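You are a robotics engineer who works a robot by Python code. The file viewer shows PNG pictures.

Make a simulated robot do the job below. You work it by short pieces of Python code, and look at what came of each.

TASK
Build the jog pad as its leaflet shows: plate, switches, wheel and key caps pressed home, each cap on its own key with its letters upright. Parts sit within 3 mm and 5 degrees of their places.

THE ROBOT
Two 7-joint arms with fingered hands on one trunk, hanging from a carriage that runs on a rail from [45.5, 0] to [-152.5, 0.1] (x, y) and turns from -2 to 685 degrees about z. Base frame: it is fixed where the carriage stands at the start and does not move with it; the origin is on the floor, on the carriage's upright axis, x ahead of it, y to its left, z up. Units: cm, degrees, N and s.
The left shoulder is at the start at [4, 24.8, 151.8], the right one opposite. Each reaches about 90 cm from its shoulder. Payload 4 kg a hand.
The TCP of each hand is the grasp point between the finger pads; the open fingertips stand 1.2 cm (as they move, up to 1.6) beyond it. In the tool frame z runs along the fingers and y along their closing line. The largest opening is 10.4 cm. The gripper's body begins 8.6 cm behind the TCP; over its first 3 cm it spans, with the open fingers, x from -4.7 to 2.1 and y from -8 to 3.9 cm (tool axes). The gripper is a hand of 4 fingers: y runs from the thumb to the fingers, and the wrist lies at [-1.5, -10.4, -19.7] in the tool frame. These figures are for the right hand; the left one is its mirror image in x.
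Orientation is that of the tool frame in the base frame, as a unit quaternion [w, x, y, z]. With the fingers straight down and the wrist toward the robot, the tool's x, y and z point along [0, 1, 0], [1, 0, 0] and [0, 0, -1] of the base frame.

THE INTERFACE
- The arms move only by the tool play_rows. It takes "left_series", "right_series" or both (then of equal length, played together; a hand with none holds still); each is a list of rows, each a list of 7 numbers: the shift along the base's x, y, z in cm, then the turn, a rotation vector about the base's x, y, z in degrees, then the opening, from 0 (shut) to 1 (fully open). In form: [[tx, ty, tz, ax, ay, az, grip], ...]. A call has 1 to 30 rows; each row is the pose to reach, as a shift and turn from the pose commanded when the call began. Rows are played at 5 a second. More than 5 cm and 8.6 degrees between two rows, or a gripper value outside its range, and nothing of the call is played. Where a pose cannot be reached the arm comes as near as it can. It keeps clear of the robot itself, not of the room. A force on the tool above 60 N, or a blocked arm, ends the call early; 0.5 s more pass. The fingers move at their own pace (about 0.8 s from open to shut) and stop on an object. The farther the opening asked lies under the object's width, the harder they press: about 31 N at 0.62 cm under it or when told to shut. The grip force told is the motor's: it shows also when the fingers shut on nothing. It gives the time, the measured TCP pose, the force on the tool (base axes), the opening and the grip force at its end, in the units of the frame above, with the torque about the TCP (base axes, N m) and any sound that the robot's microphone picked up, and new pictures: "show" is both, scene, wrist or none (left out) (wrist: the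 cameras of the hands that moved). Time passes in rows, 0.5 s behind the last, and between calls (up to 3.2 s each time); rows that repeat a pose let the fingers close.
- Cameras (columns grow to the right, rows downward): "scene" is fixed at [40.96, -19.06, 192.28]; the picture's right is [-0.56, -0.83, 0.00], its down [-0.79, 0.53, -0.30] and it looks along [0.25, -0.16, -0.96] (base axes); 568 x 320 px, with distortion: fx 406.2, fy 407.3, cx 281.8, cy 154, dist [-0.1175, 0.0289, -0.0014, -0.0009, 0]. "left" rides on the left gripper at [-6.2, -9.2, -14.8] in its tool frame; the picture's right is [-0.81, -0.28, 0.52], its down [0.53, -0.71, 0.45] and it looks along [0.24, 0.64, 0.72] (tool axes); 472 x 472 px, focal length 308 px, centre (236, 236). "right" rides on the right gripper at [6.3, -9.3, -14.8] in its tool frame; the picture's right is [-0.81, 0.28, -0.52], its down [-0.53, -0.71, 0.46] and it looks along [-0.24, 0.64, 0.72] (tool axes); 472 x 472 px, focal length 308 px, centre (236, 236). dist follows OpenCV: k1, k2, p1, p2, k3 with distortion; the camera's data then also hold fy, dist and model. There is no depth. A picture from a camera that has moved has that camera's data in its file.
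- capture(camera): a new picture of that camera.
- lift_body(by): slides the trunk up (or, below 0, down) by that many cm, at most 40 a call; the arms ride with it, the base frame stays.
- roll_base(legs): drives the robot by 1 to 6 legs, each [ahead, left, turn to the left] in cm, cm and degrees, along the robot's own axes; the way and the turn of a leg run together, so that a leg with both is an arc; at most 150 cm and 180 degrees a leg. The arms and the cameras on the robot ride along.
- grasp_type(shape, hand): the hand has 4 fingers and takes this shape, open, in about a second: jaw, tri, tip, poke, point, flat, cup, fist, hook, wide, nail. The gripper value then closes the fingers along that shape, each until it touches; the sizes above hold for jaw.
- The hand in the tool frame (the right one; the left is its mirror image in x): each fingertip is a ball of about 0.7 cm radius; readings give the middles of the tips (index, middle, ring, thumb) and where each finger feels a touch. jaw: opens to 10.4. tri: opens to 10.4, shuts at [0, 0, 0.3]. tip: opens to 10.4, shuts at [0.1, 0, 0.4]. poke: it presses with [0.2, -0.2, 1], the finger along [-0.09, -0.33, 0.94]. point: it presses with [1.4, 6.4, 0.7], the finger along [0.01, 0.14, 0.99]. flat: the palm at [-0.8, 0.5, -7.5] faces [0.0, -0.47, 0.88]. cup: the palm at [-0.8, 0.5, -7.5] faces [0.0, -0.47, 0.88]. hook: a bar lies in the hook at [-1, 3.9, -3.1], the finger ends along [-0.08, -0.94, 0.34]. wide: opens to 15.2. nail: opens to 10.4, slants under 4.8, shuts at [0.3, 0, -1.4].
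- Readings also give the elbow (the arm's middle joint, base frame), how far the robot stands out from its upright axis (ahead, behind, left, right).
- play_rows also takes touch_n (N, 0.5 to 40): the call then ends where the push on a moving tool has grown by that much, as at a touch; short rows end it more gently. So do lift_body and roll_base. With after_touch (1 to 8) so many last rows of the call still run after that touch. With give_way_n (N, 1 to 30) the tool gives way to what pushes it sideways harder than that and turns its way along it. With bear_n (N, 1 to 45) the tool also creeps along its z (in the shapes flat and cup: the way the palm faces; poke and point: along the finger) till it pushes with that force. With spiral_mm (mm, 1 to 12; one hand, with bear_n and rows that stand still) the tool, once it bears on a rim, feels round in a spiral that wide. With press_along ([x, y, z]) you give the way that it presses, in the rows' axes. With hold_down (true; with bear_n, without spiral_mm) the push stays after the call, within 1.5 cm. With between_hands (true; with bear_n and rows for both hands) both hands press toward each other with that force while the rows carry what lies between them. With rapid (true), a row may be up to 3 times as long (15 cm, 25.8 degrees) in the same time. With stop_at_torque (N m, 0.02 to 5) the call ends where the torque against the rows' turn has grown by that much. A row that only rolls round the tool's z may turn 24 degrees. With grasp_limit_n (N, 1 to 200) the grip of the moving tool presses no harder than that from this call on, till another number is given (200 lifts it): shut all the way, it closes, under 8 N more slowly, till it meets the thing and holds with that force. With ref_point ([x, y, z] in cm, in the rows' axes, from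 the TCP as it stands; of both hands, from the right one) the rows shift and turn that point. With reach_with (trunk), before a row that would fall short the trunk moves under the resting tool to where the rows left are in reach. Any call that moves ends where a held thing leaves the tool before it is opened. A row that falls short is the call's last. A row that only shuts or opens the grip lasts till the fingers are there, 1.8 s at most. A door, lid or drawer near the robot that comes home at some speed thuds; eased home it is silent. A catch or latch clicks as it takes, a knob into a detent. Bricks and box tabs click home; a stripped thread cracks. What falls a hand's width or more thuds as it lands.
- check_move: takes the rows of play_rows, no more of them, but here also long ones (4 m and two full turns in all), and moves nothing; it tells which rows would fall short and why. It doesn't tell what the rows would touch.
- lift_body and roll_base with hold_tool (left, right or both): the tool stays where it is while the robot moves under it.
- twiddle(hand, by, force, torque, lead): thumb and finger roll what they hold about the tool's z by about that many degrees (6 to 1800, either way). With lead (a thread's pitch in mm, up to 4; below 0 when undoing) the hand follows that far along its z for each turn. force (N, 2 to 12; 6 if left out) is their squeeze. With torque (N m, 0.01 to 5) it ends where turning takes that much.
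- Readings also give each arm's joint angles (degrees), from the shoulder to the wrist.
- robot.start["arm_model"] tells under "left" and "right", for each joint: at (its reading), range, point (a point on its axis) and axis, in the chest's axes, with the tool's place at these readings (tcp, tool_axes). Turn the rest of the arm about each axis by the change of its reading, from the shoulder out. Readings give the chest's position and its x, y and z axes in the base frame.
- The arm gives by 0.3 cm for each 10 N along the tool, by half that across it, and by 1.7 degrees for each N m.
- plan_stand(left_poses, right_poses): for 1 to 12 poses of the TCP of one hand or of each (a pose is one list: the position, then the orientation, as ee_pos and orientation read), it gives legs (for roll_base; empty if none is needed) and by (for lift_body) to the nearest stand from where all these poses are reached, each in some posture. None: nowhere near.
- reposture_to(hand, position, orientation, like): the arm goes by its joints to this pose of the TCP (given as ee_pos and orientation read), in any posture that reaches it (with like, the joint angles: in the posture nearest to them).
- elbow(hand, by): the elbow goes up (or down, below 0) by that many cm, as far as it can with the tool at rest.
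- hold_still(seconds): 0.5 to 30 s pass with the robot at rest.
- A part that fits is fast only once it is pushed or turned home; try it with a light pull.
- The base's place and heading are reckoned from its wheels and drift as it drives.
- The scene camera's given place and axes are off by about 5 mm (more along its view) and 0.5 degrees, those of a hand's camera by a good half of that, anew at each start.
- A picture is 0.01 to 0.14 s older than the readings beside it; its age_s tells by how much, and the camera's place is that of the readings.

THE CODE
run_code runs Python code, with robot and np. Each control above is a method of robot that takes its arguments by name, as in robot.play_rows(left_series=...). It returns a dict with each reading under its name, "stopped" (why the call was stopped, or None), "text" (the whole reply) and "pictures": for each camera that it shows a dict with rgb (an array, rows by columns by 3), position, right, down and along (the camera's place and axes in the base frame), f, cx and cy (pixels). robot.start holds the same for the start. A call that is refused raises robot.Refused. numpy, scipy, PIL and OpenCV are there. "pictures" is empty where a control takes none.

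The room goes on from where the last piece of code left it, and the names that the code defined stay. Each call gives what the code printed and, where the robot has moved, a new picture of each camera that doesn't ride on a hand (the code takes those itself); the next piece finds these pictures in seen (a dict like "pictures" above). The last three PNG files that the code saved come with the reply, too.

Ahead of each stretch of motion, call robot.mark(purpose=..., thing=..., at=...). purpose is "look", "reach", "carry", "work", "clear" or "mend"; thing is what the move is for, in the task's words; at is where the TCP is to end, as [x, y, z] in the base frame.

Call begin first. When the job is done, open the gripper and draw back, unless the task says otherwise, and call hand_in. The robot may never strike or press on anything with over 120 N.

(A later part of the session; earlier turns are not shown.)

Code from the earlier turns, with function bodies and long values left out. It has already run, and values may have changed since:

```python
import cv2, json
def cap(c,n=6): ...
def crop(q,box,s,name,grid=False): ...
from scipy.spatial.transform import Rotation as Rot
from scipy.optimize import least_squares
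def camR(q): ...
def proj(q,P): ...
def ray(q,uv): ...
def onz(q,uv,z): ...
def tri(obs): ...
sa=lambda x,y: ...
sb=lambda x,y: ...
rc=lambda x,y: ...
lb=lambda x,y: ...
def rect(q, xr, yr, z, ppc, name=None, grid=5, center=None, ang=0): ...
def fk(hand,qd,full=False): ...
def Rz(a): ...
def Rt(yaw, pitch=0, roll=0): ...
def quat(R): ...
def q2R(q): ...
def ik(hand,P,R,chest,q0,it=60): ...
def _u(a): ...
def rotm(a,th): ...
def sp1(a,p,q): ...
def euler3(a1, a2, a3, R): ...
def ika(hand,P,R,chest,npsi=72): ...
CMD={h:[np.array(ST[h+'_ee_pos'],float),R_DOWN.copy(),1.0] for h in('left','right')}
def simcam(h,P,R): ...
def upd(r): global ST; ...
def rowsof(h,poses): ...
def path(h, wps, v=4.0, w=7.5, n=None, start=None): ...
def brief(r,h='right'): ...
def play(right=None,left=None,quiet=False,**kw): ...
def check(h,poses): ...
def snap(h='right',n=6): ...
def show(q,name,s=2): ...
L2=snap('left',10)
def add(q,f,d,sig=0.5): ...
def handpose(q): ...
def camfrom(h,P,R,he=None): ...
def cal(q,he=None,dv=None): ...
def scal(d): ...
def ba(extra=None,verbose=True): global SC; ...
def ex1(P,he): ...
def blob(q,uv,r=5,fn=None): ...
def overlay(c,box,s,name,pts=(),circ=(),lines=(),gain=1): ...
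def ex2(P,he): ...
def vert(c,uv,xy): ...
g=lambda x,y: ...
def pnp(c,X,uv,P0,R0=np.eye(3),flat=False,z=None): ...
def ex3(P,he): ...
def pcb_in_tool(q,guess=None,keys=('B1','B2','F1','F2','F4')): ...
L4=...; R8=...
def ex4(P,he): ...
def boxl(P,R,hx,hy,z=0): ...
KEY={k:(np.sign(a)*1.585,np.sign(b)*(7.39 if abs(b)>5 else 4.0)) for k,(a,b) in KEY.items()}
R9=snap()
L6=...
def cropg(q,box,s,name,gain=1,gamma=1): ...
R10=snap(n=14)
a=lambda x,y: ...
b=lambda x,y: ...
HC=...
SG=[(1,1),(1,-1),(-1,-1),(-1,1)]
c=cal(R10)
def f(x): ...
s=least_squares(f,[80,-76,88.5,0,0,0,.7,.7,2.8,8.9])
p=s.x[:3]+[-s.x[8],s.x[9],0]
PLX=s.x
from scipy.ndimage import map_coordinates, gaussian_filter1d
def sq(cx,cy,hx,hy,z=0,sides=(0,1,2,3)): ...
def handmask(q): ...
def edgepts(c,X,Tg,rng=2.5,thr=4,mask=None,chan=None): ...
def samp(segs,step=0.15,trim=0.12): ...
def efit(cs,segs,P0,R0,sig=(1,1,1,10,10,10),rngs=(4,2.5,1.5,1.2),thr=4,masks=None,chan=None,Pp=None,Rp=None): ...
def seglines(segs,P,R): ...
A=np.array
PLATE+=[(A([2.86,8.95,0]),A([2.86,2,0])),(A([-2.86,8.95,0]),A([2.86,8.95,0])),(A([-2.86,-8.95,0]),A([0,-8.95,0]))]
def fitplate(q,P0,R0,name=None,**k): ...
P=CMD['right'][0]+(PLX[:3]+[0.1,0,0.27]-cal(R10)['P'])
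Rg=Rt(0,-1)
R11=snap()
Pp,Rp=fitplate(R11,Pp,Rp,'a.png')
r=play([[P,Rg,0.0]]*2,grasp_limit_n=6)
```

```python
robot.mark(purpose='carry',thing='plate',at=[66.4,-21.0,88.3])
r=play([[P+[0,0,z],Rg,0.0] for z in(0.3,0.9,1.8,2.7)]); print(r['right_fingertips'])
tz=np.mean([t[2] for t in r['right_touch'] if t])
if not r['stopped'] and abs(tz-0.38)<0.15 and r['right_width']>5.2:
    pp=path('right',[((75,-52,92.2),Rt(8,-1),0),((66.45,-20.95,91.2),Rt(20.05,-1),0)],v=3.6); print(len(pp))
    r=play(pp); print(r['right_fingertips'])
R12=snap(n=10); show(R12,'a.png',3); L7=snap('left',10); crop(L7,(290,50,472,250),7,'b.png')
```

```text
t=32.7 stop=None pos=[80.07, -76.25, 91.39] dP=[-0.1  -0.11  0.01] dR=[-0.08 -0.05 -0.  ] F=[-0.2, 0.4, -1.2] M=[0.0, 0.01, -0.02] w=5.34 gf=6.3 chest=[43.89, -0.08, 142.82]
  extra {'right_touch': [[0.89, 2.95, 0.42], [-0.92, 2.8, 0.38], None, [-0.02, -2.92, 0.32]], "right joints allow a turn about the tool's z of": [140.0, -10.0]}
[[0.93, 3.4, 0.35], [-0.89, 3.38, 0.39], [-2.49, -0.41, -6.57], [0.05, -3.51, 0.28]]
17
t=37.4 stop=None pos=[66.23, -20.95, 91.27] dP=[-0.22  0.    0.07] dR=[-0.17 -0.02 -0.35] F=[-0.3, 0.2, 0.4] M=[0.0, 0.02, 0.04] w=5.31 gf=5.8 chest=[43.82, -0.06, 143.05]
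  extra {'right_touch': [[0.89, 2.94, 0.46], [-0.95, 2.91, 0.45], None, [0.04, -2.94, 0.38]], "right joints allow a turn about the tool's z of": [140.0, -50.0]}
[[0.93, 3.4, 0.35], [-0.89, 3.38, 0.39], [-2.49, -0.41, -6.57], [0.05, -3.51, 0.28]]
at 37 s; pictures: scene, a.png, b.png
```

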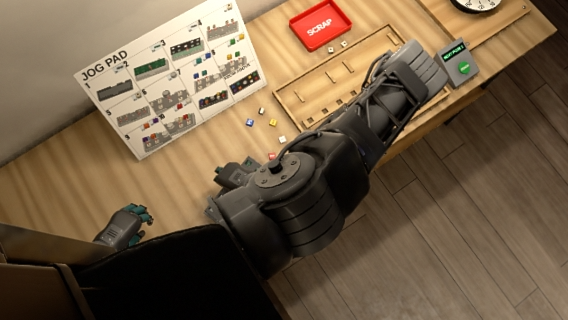

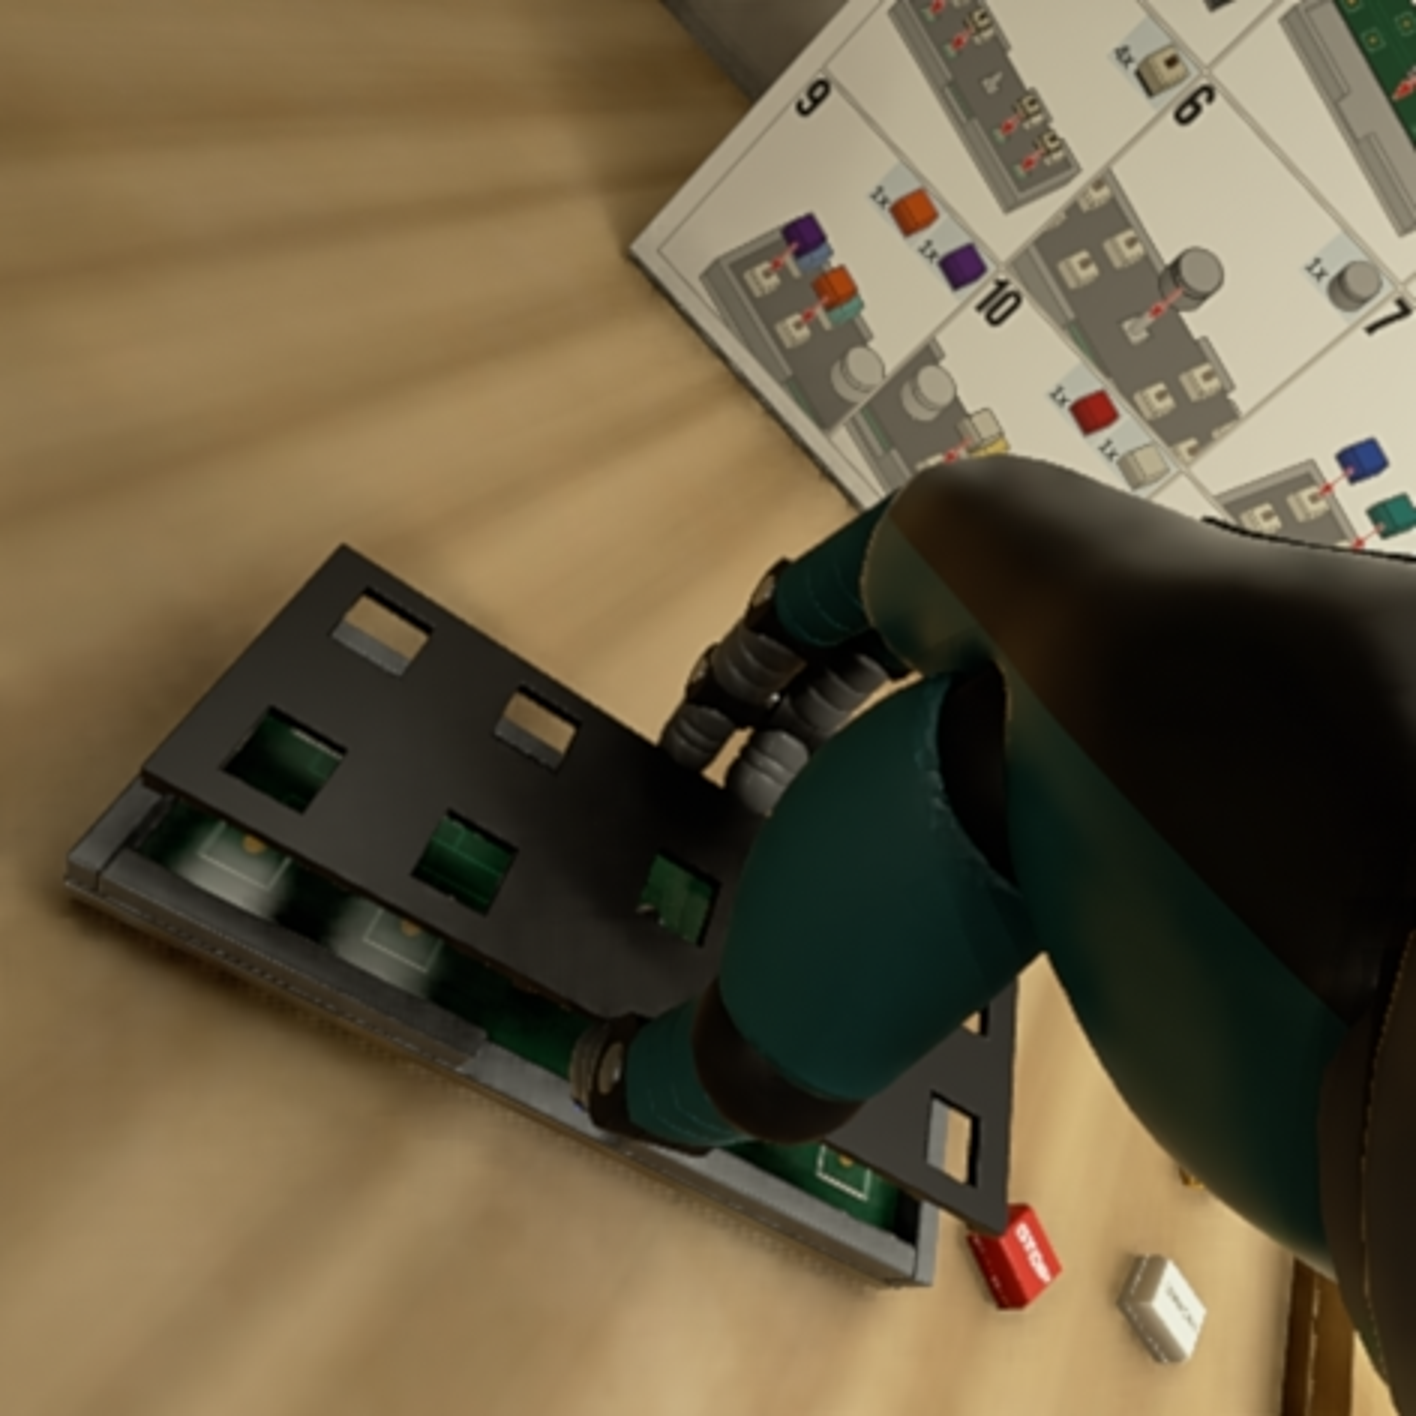

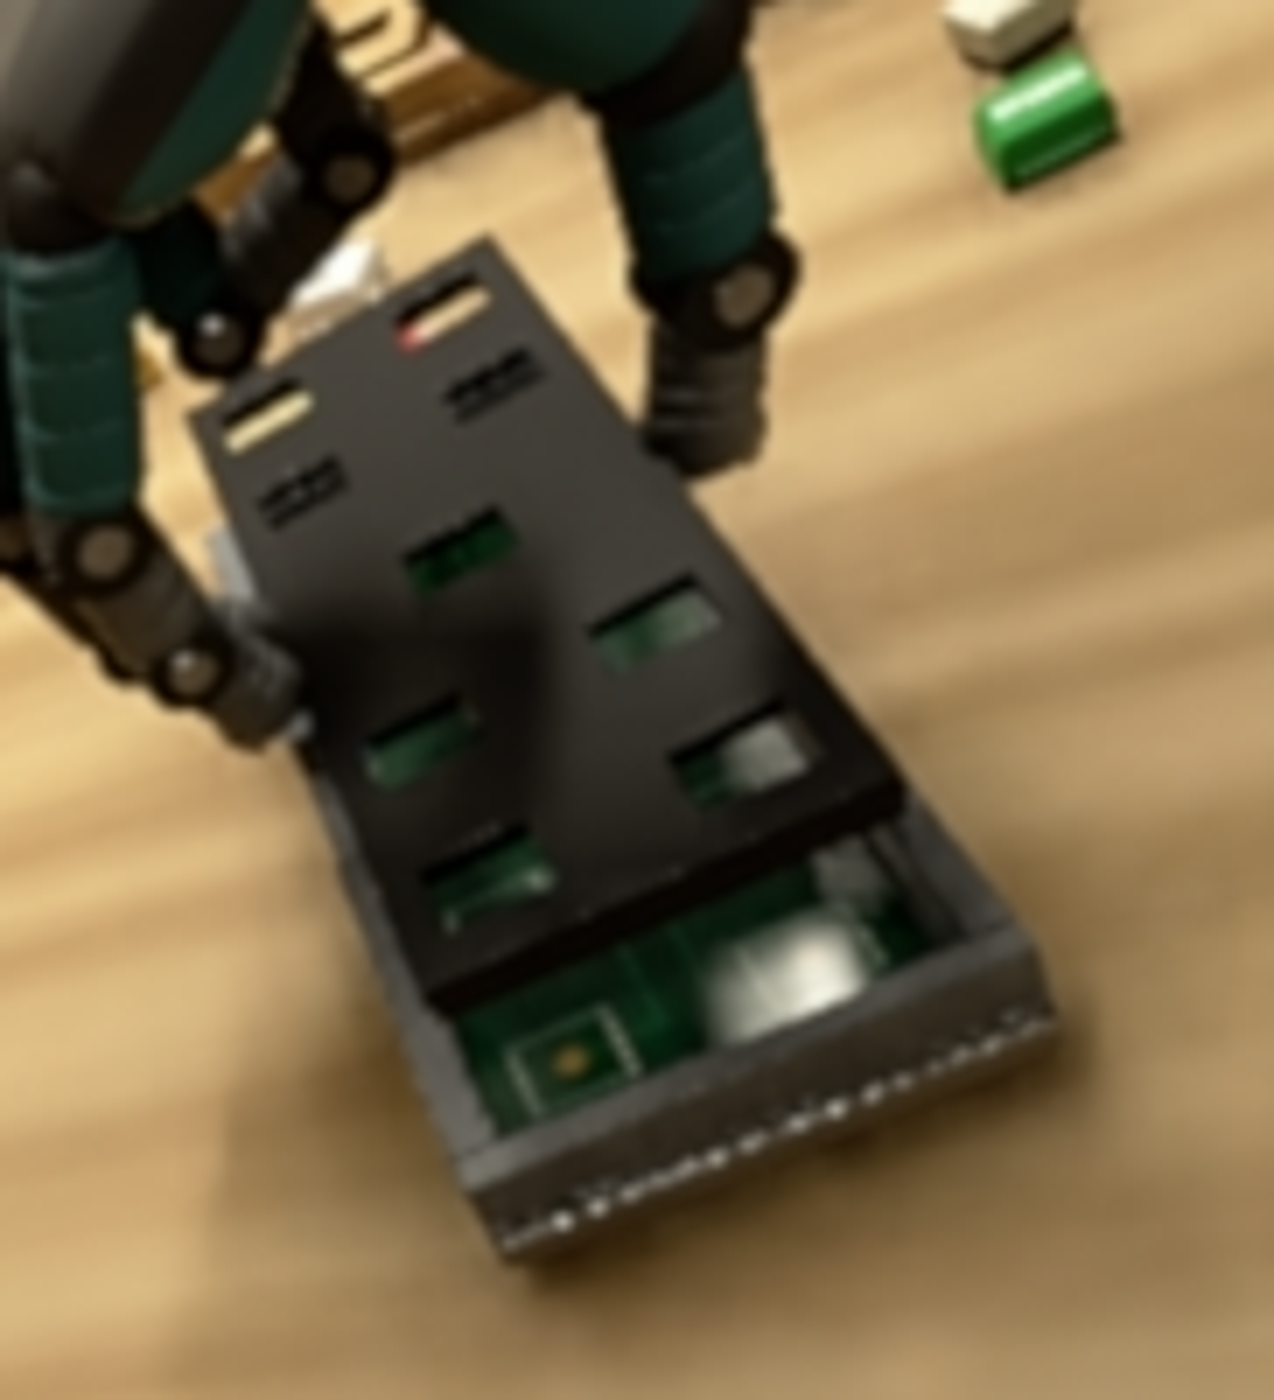

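```python
def lcam(q):
    c=cal(L2); c['f32']=q['f32']; c['rgb']=q['rgb']; return c
def movecam(c,Pfit,Rfit,Pref,Rref):
    # shift the camera so that the fitted object comes to lie at its reference pose
    D=Rref@Rfit.T; c=dict(c); c['position']=Pref+D@(c['position']-Pfit)
    for k in('right','down','along'): c[k]=D@c[k]
    if 'P' in c: c['P']=Pref+D@(c['P']-Pfit); c['R']=D@c['R']
    return c
CP=np.array([66.35,-20.99,88.13]); CR=Rz(20.06)
def seg(*p): return (A(p[:3],float),A(p[3:],float))
CASE_R=[seg(-3.4,9.55,0,-1.0,9.55,0),seg(-2.92,8.9,0,-2.92,2,0),seg(-2.92,-4.5,0,-2.92,-8.9,0),seg(-3.4,-9.55,0,-2.0,-9.55,0),seg(-2.9,-8.97,0,-2.0,-8.97,0)]
CASE_L=[seg(-3.4,9.55,0,3.4,9.55,0),seg(-2.8,8.97,0,2.8,8.97,0),seg(-3.5,9.4,0,-3.5,6.5,0),seg(3.5,9.4,0,3.5,2,0),seg(2.92,8.8,0,2.92,6.5,0)]
for nm,c,S in(('R8',cal(R8),CASE_R),('R9',cal(R9),CASE_R),('R12',cal(R12),CASE_R),('L4',lcam(L4),CASE_L),('L6',lcam(L6),CASE_L),('L7',lcam(L7),CASE_L)):
    P_,R_,info=efit(c,S,CP,CR,sig=(.2,.2,.05,.05,.05,.5),thr=2.5); print(nm,P_-CP,Rot.from_matrix(R_@CR.T).as_rotvec(degrees=True),info)
    if nm=='R12': cR=movecam(c,P_,R_,CP,CR); overlay(cR,(10,160,360,450),4.5,'a.png',lines=seglines(S,CP,CR),gain=1.8)
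cropg(R12,(35,170,250,330),7.5,'b.png',1.2,0.6); cropg(R12,(290,320,350,420),12,'c.png',1.2,0.6)
```

```text
R8 [-0.02 -0.05  0.06] [-0.01  0.    0.14] (93, 96, 0.08)
R9 [-0.08  0.09  0.13] [-0.01 -0.    0.09] (91, 96, 0.12)
R12 [-0.15  0.    0.1 ] [-0.01  0.    0.14] (92, 96, 0.17)
L4 [0.01 0.22 0.14] [0.01 0.01 0.31] (155, 155, 0.22)
L6 [ 0.04  0.06 -0.05] [-0.01  0.    0.17] (152, 155, 0.16)
L7 [0.05 0.19 0.05] [0.01 0.   0.57] (155, 155, 0.16)
at 37 s; pictures: a.png, b.png, c.png
```

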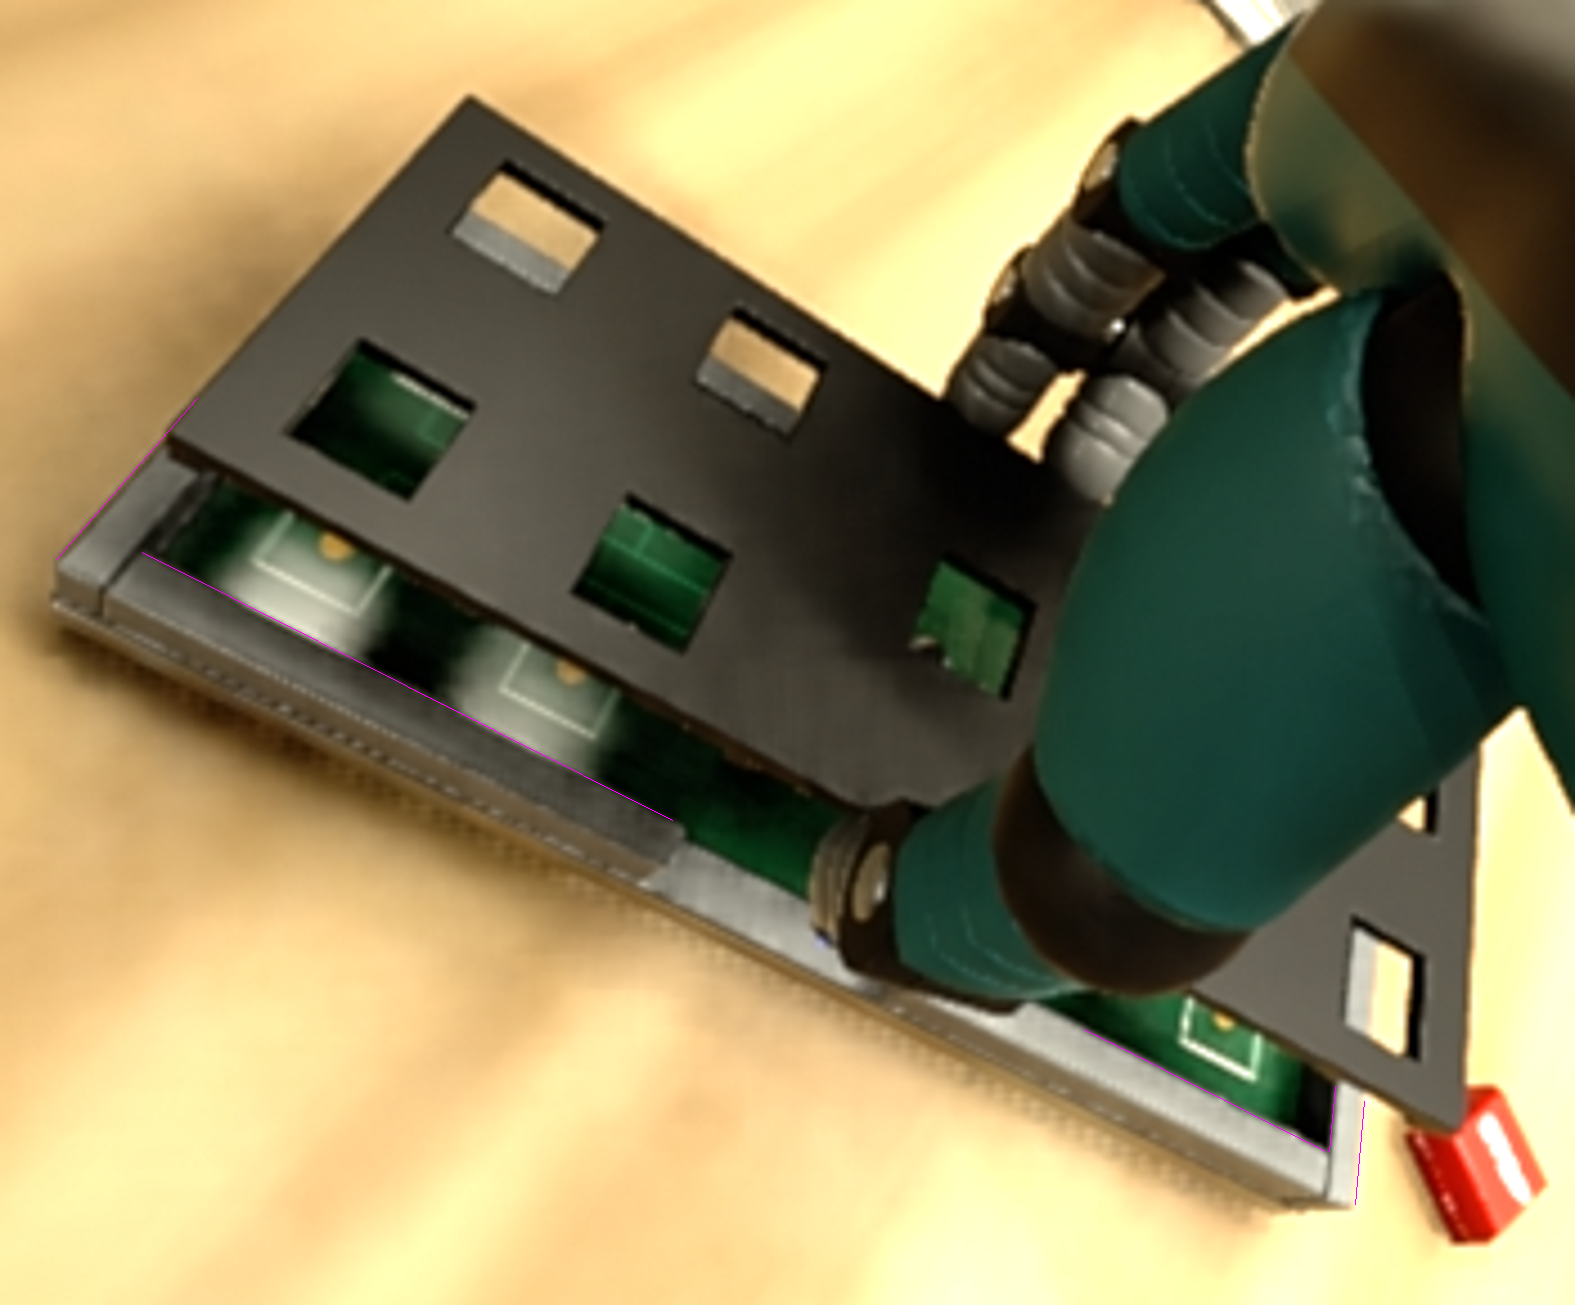

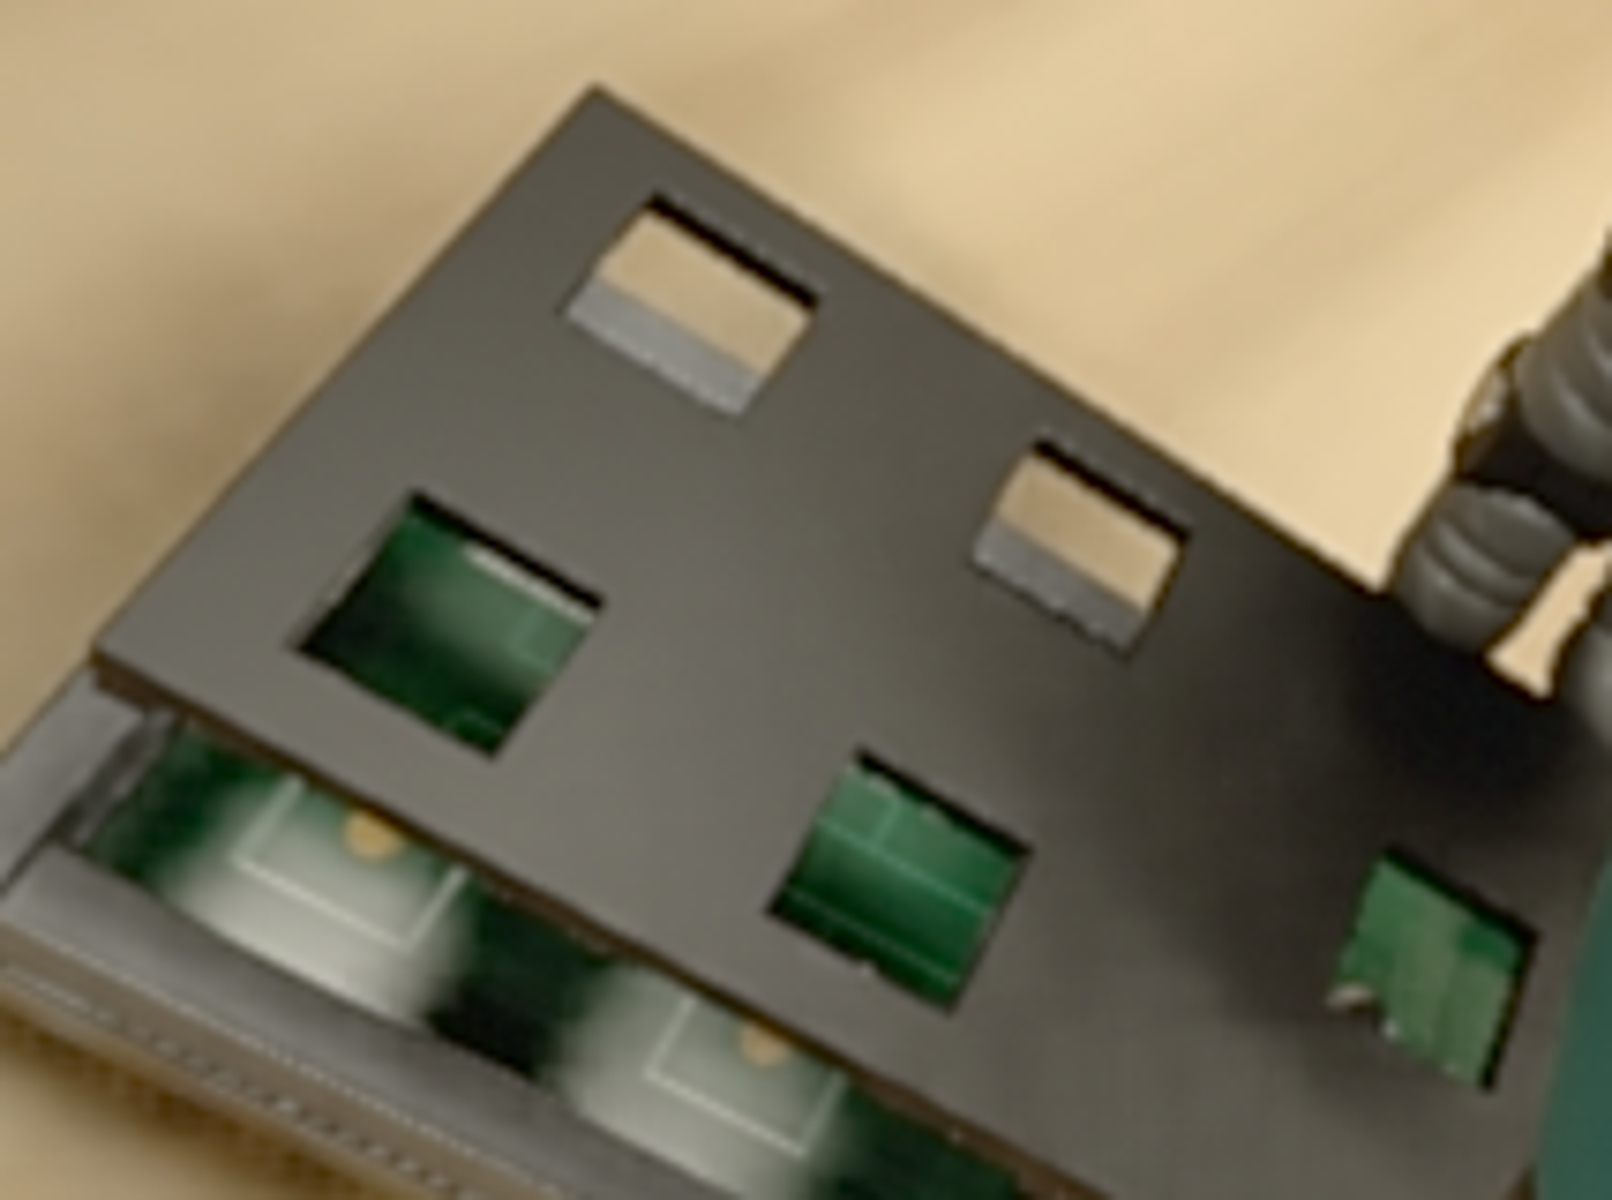

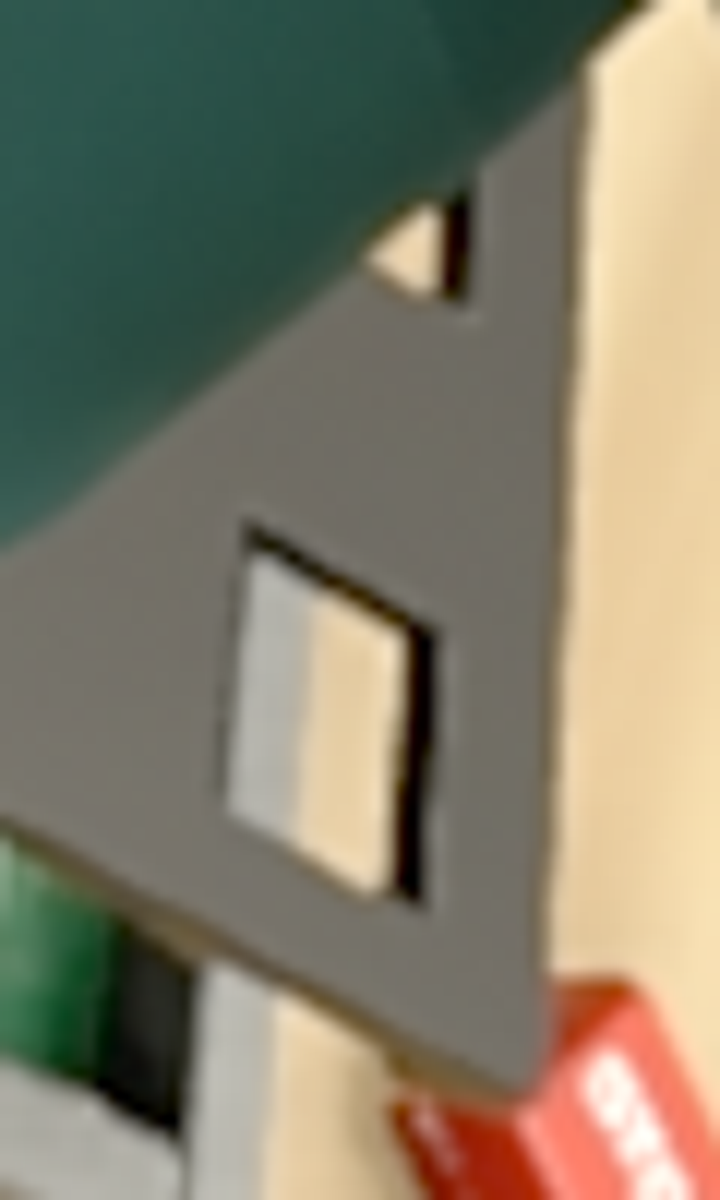

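```python
a=lambda x,y:(35+x/7.5,170+y/7.5); b=lambda x,y:(290+x/12,320+y/12)
HC2={'B1':[(657,189),(823,298),(738,422),(558,312)],'B2':[(1039,435),(1194,532),(1130,662),(965,560)],'F1':[(414,488),(609,600),(494,762),(292,647)],'F2':[(860,744),(1033,848),(950,1015),(765,910)]}
X=[];U=[]
for k,cs in HC2.items():
    for (sx,sy),p in zip(SG,cs): X.append([KEY[k][0]+sx*.716,KEY[k][1]+sy*.716,0]);U.append(a(*p))
for (sx,sy),p in zip(SG,[(246,517),(444,630),(427,914),(222,812)]): X.append([KEY['F4'][0]+sx*.716,KEY['F4'][1]+sy*.716,0]);U.append(b(*p))
X+=[[2.86,8.95,0],[-2.86,8.95,0],[-2.86,-8.95,0]];U+=[a(595,82),a(90,642),b(545,1097)]
Pp,Rp,e=pnp(cR,X,U,CP+[0,0,2.8],CR); print('rel',CR.T@(Pp-CP),Rot.from_matrix(CR.T@Rp).as_rotvec(degrees=True),e,'tool',cR['R'].T@(Pp-cR['P']))
cl=lcam(L7); print((proj(cl,boxl(Pp,Rp,2.86,8.95)[:4])-[290,50])*7)
print('shaft/left pad',(proj(cl,[CP+CR@[*KEY['B1'],-0.75]])-[290,50])*7)
overlay(cl,(300,70,460,240),8,'a.png',lines=[boxl(Pp,Rp,2.86,8.95),boxl(CP,CR,3.5,9.55),boxl(CP,CR,2.92,8.97)]+[boxl(Pp+Rp@[*KEY[k],0],Rp,.716,.716) for k in KEY],gain=1.6)
```

```text
rel [0.09 0.01 2.75] [ 0.55  0.04 -0.37] 0.36101452678673346 tool [ 0.02 -0.06  0.22]
[[416.33 999.3 ]
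 [186.18 420.71]
 [489.01 237.95]
 [894.29 778.48]]
shaft/left pad [[ 579.07 1056.72]]
at 37 s; pictures: a.png
```

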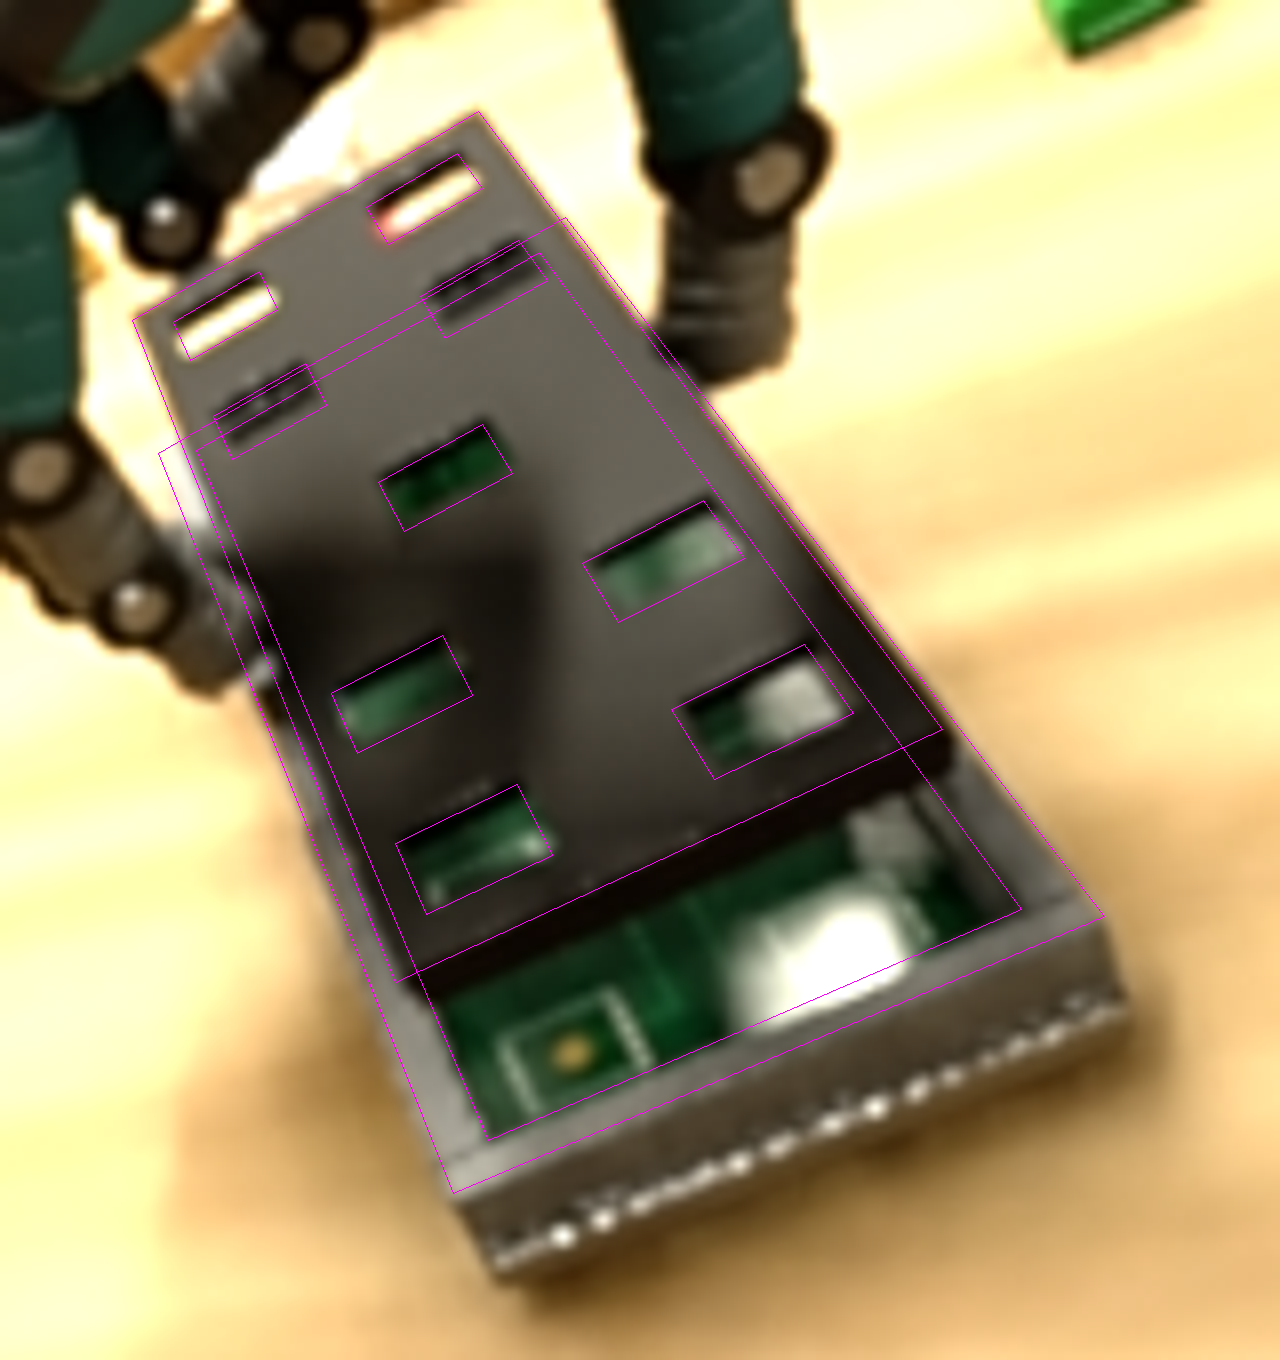

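```python
P=CMD['right'][0]+CR@[-0.07,-0.01,0]; Rh=CR@Rot.from_rotvec([-0.4,0,0.22],degrees=True).as_matrix()@CR.T@CMD['right'][1]
r=play([[P+[0,0,-z],Rh,0] for z in(0.3,0.8,1.3,1.7,2.0,2.25,2.5,2.7,2.9,3.1,3.3)],touch_n=2.0); print(r['right_fingertips'],P)
R13=snap(n=10); cropg(R13,(10,160,360,450),4.5,'a.png',1.1,0.7); L8=snap('left',10); cropg(L8,(290,70,472,250),7,'b.png',1,0.8)
```

```text
t=40.0 stop=stopped in row 11 (right hand): the force on the tool changed by as much as was asked; the commanded pose now lies on the row's line, as far along as the tool got pos=[66.32, -21.02, 88.42] dP=[0. 0. 0.] dR=[0.01 0.25 0.09] F=[0.0, 0.2, -0.2] M=[-0.02, -0.01, -0.03] w=5.3 gf=5.9 chest=[43.82, -0.05, 143.05]
  extra {'right_touch': [[0.88, 2.88, 0.5], [-0.94, 2.9, 0.49], None, [0.05, -2.89, 0.29]], "right joints allow a turn about the tool's z of": [150.0, -60.0], 'stopped in row 11 (right hand)': "the force on the tool changed by as much as was asked; the commanded pose now lies on the row's line, as far along as the tool got"}
[[0.93, 3.4, 0.35], [-0.89, 3.38, 0.39], [-2.49, -0.41, -6.57], [0.05, -3.51, 0.28]] [ 66.39 -20.98  91.2 ]
at 40 s; pictures: scene, a.png, b.png
```

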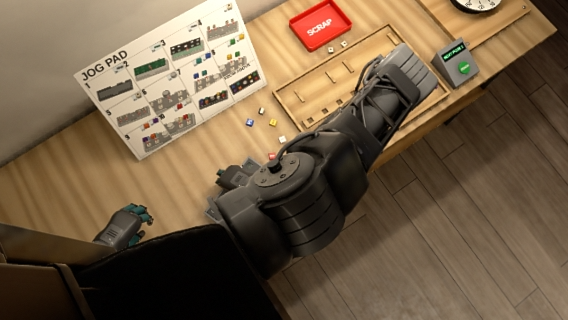

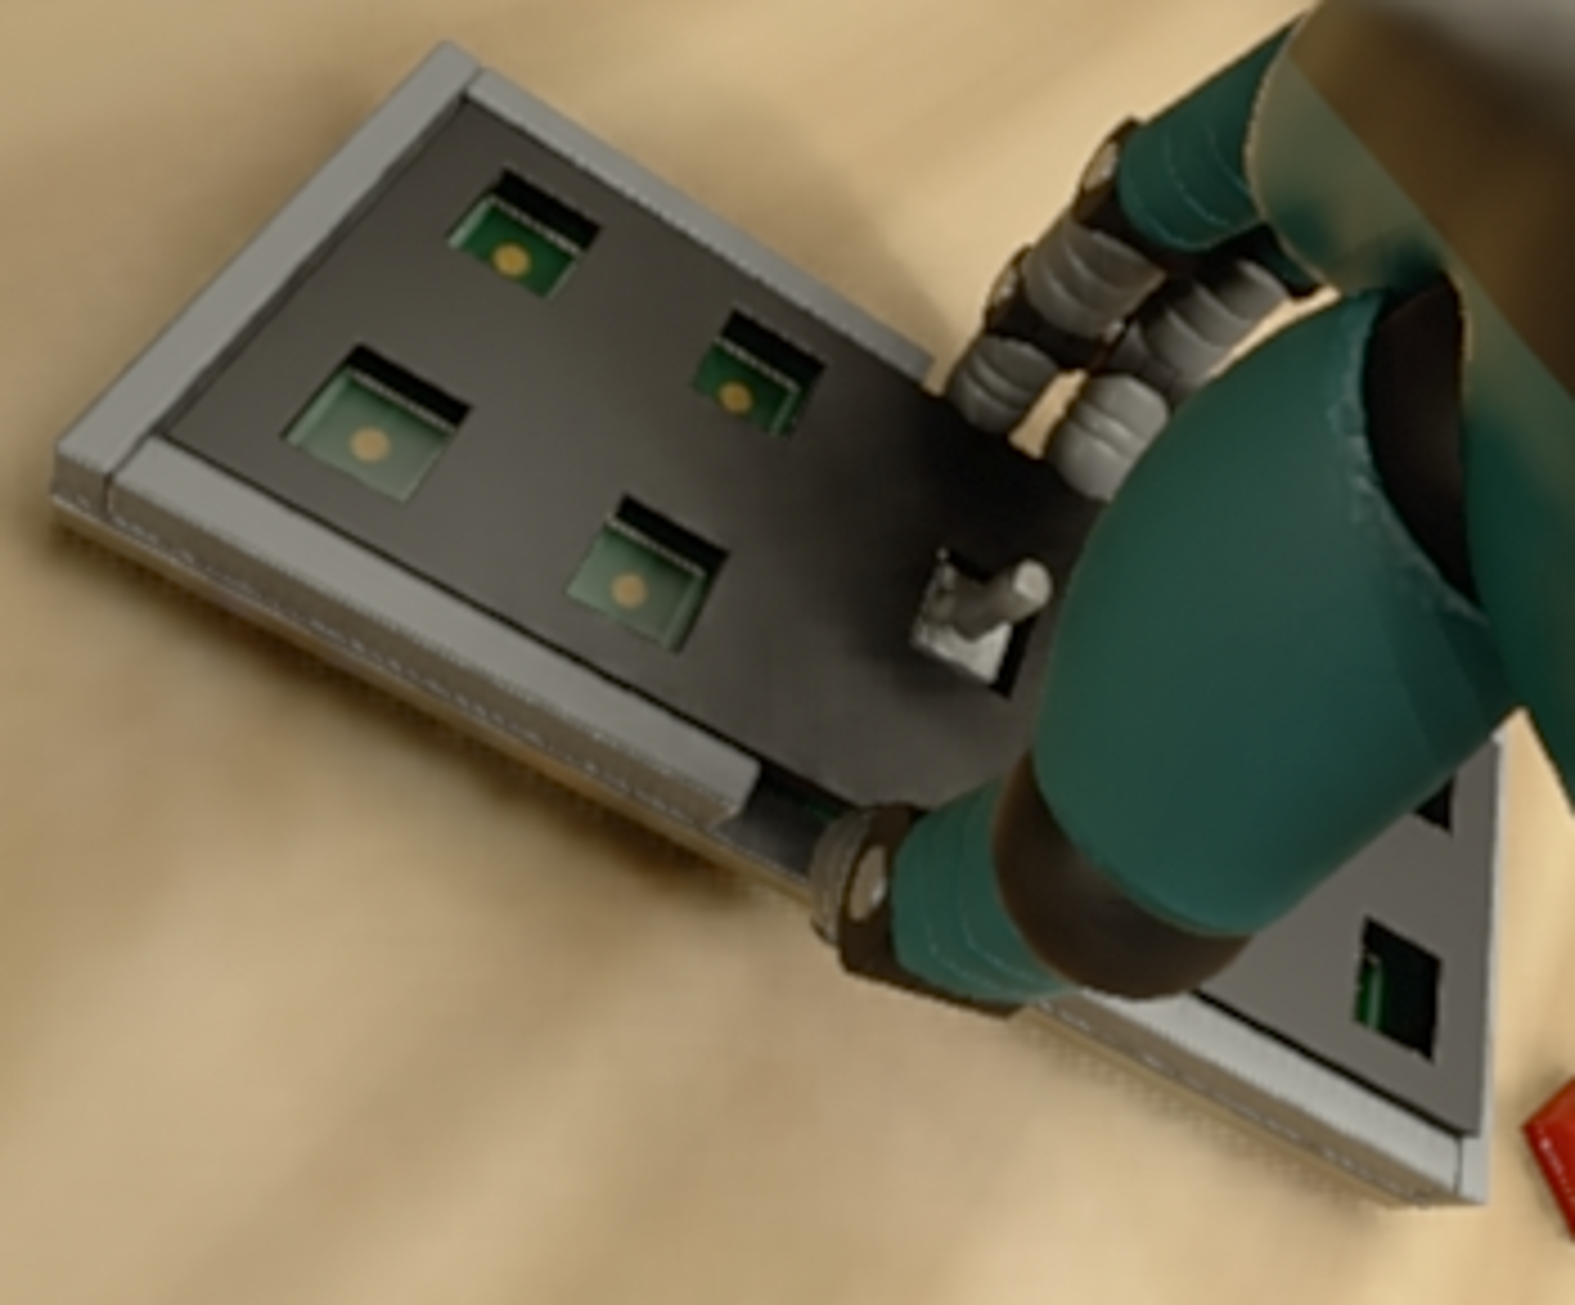

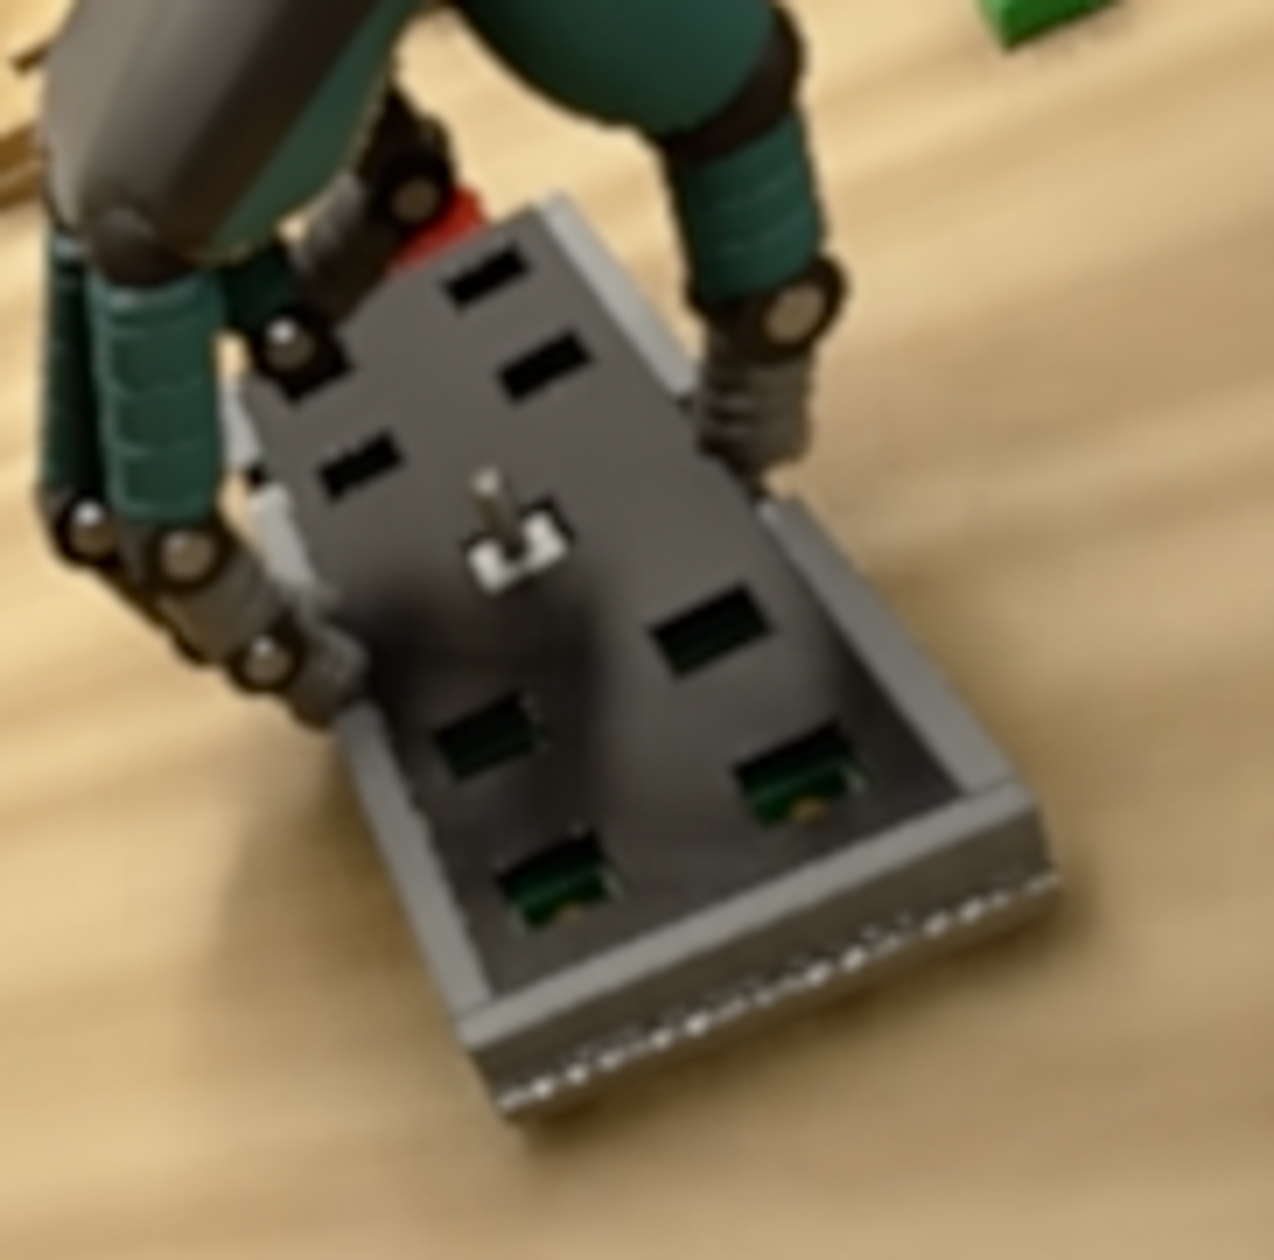

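```python
c=cal(R13)
a=lambda x,y:(10+x/4.5,160+y/4.5)
CASE_R2=[seg(-3.4,9.55,0,3.4,9.55,0),seg(3.5,9.4,0,3.5,2,0),seg(-2.92,8.9,0,-2.92,2,0),seg(-2.92,-4.5,0,-2.92,-8.9,0),seg(-3.4,-9.55,0,-1.0,-9.55,0)]
P_,R_,info=efit(c,CASE_R2,CP,CR,sig=(.2,.2,.05,.05,.05,.5),thr=2.5); print('case',P_-CP,Rot.from_matrix(R_@CR.T).as_rotvec(degrees=True),info); cR=movecam(c,P_,R_,CP,CR)
pads={k:blob(R13,np.array(a(*p))-.5,6) for k,p in dict(B1=(511,260),B2=(735,398),F1=(370,444),F2=(627,591)).items()}
Pb,Rb,e=pnp(cR,[(*KEY[k],0) for k in pads],list(pads.values()),CP-[0,0,.75],CR,flat=True); print('pcb',CR.T@(Pb-CP),Rot.from_matrix(CR.T@Rb).as_rotvec(degrees=True),e)
HC3={'B1':[(506,167),(602,227),(549,298),(446,235)],'B2':[(735,309),(828,367),(790,438),(692,380)],'F1':[(359,342),(473,408),(406,503),(281,436)],'F2':[(625,494),(731,555),(680,654),(566,591)],'F4':[(1367,916),(1444,962),(1433,1063),(1354,1016)]}
X=[];U=[]
for k,cs in HC3.items():
    for (sx,sy),p in zip(SG,cs): X.append([KEY[k][0]+sx*.716,KEY[k][1]+sy*.716,0]);U.append(a(*p))
Pp,Rp,e=pnp(cR,X,U,CP,CR); print('plate rel',CR.T@(Pp-CP),Rot.from_matrix(CR.T@Rp).as_rotvec(degrees=True),e,'tool',cR['R'].T@(Pp-cR['P']))
cropg(R13,(290,315,355,435),11,'a.png',1.1,0.7); cropg(L8,(315,90,395,160),15,'b.png',1,0.8)
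```

```text
case [-0.11 -0.05  0.04] [ 0.08 -0.04  0.25] (171, 175, 0.07)
pcb [ 0.16 -0.02 -0.96] [ 0.    0.   -0.09] 0.045432418376901144
plate rel [ 0.05 -0.04  0.09] [-1.61 -0.02 -0.31] 0.547069194210316 tool [ 0.04 -0.06  0.16]
at 40 s; pictures: a.png, b.png
```

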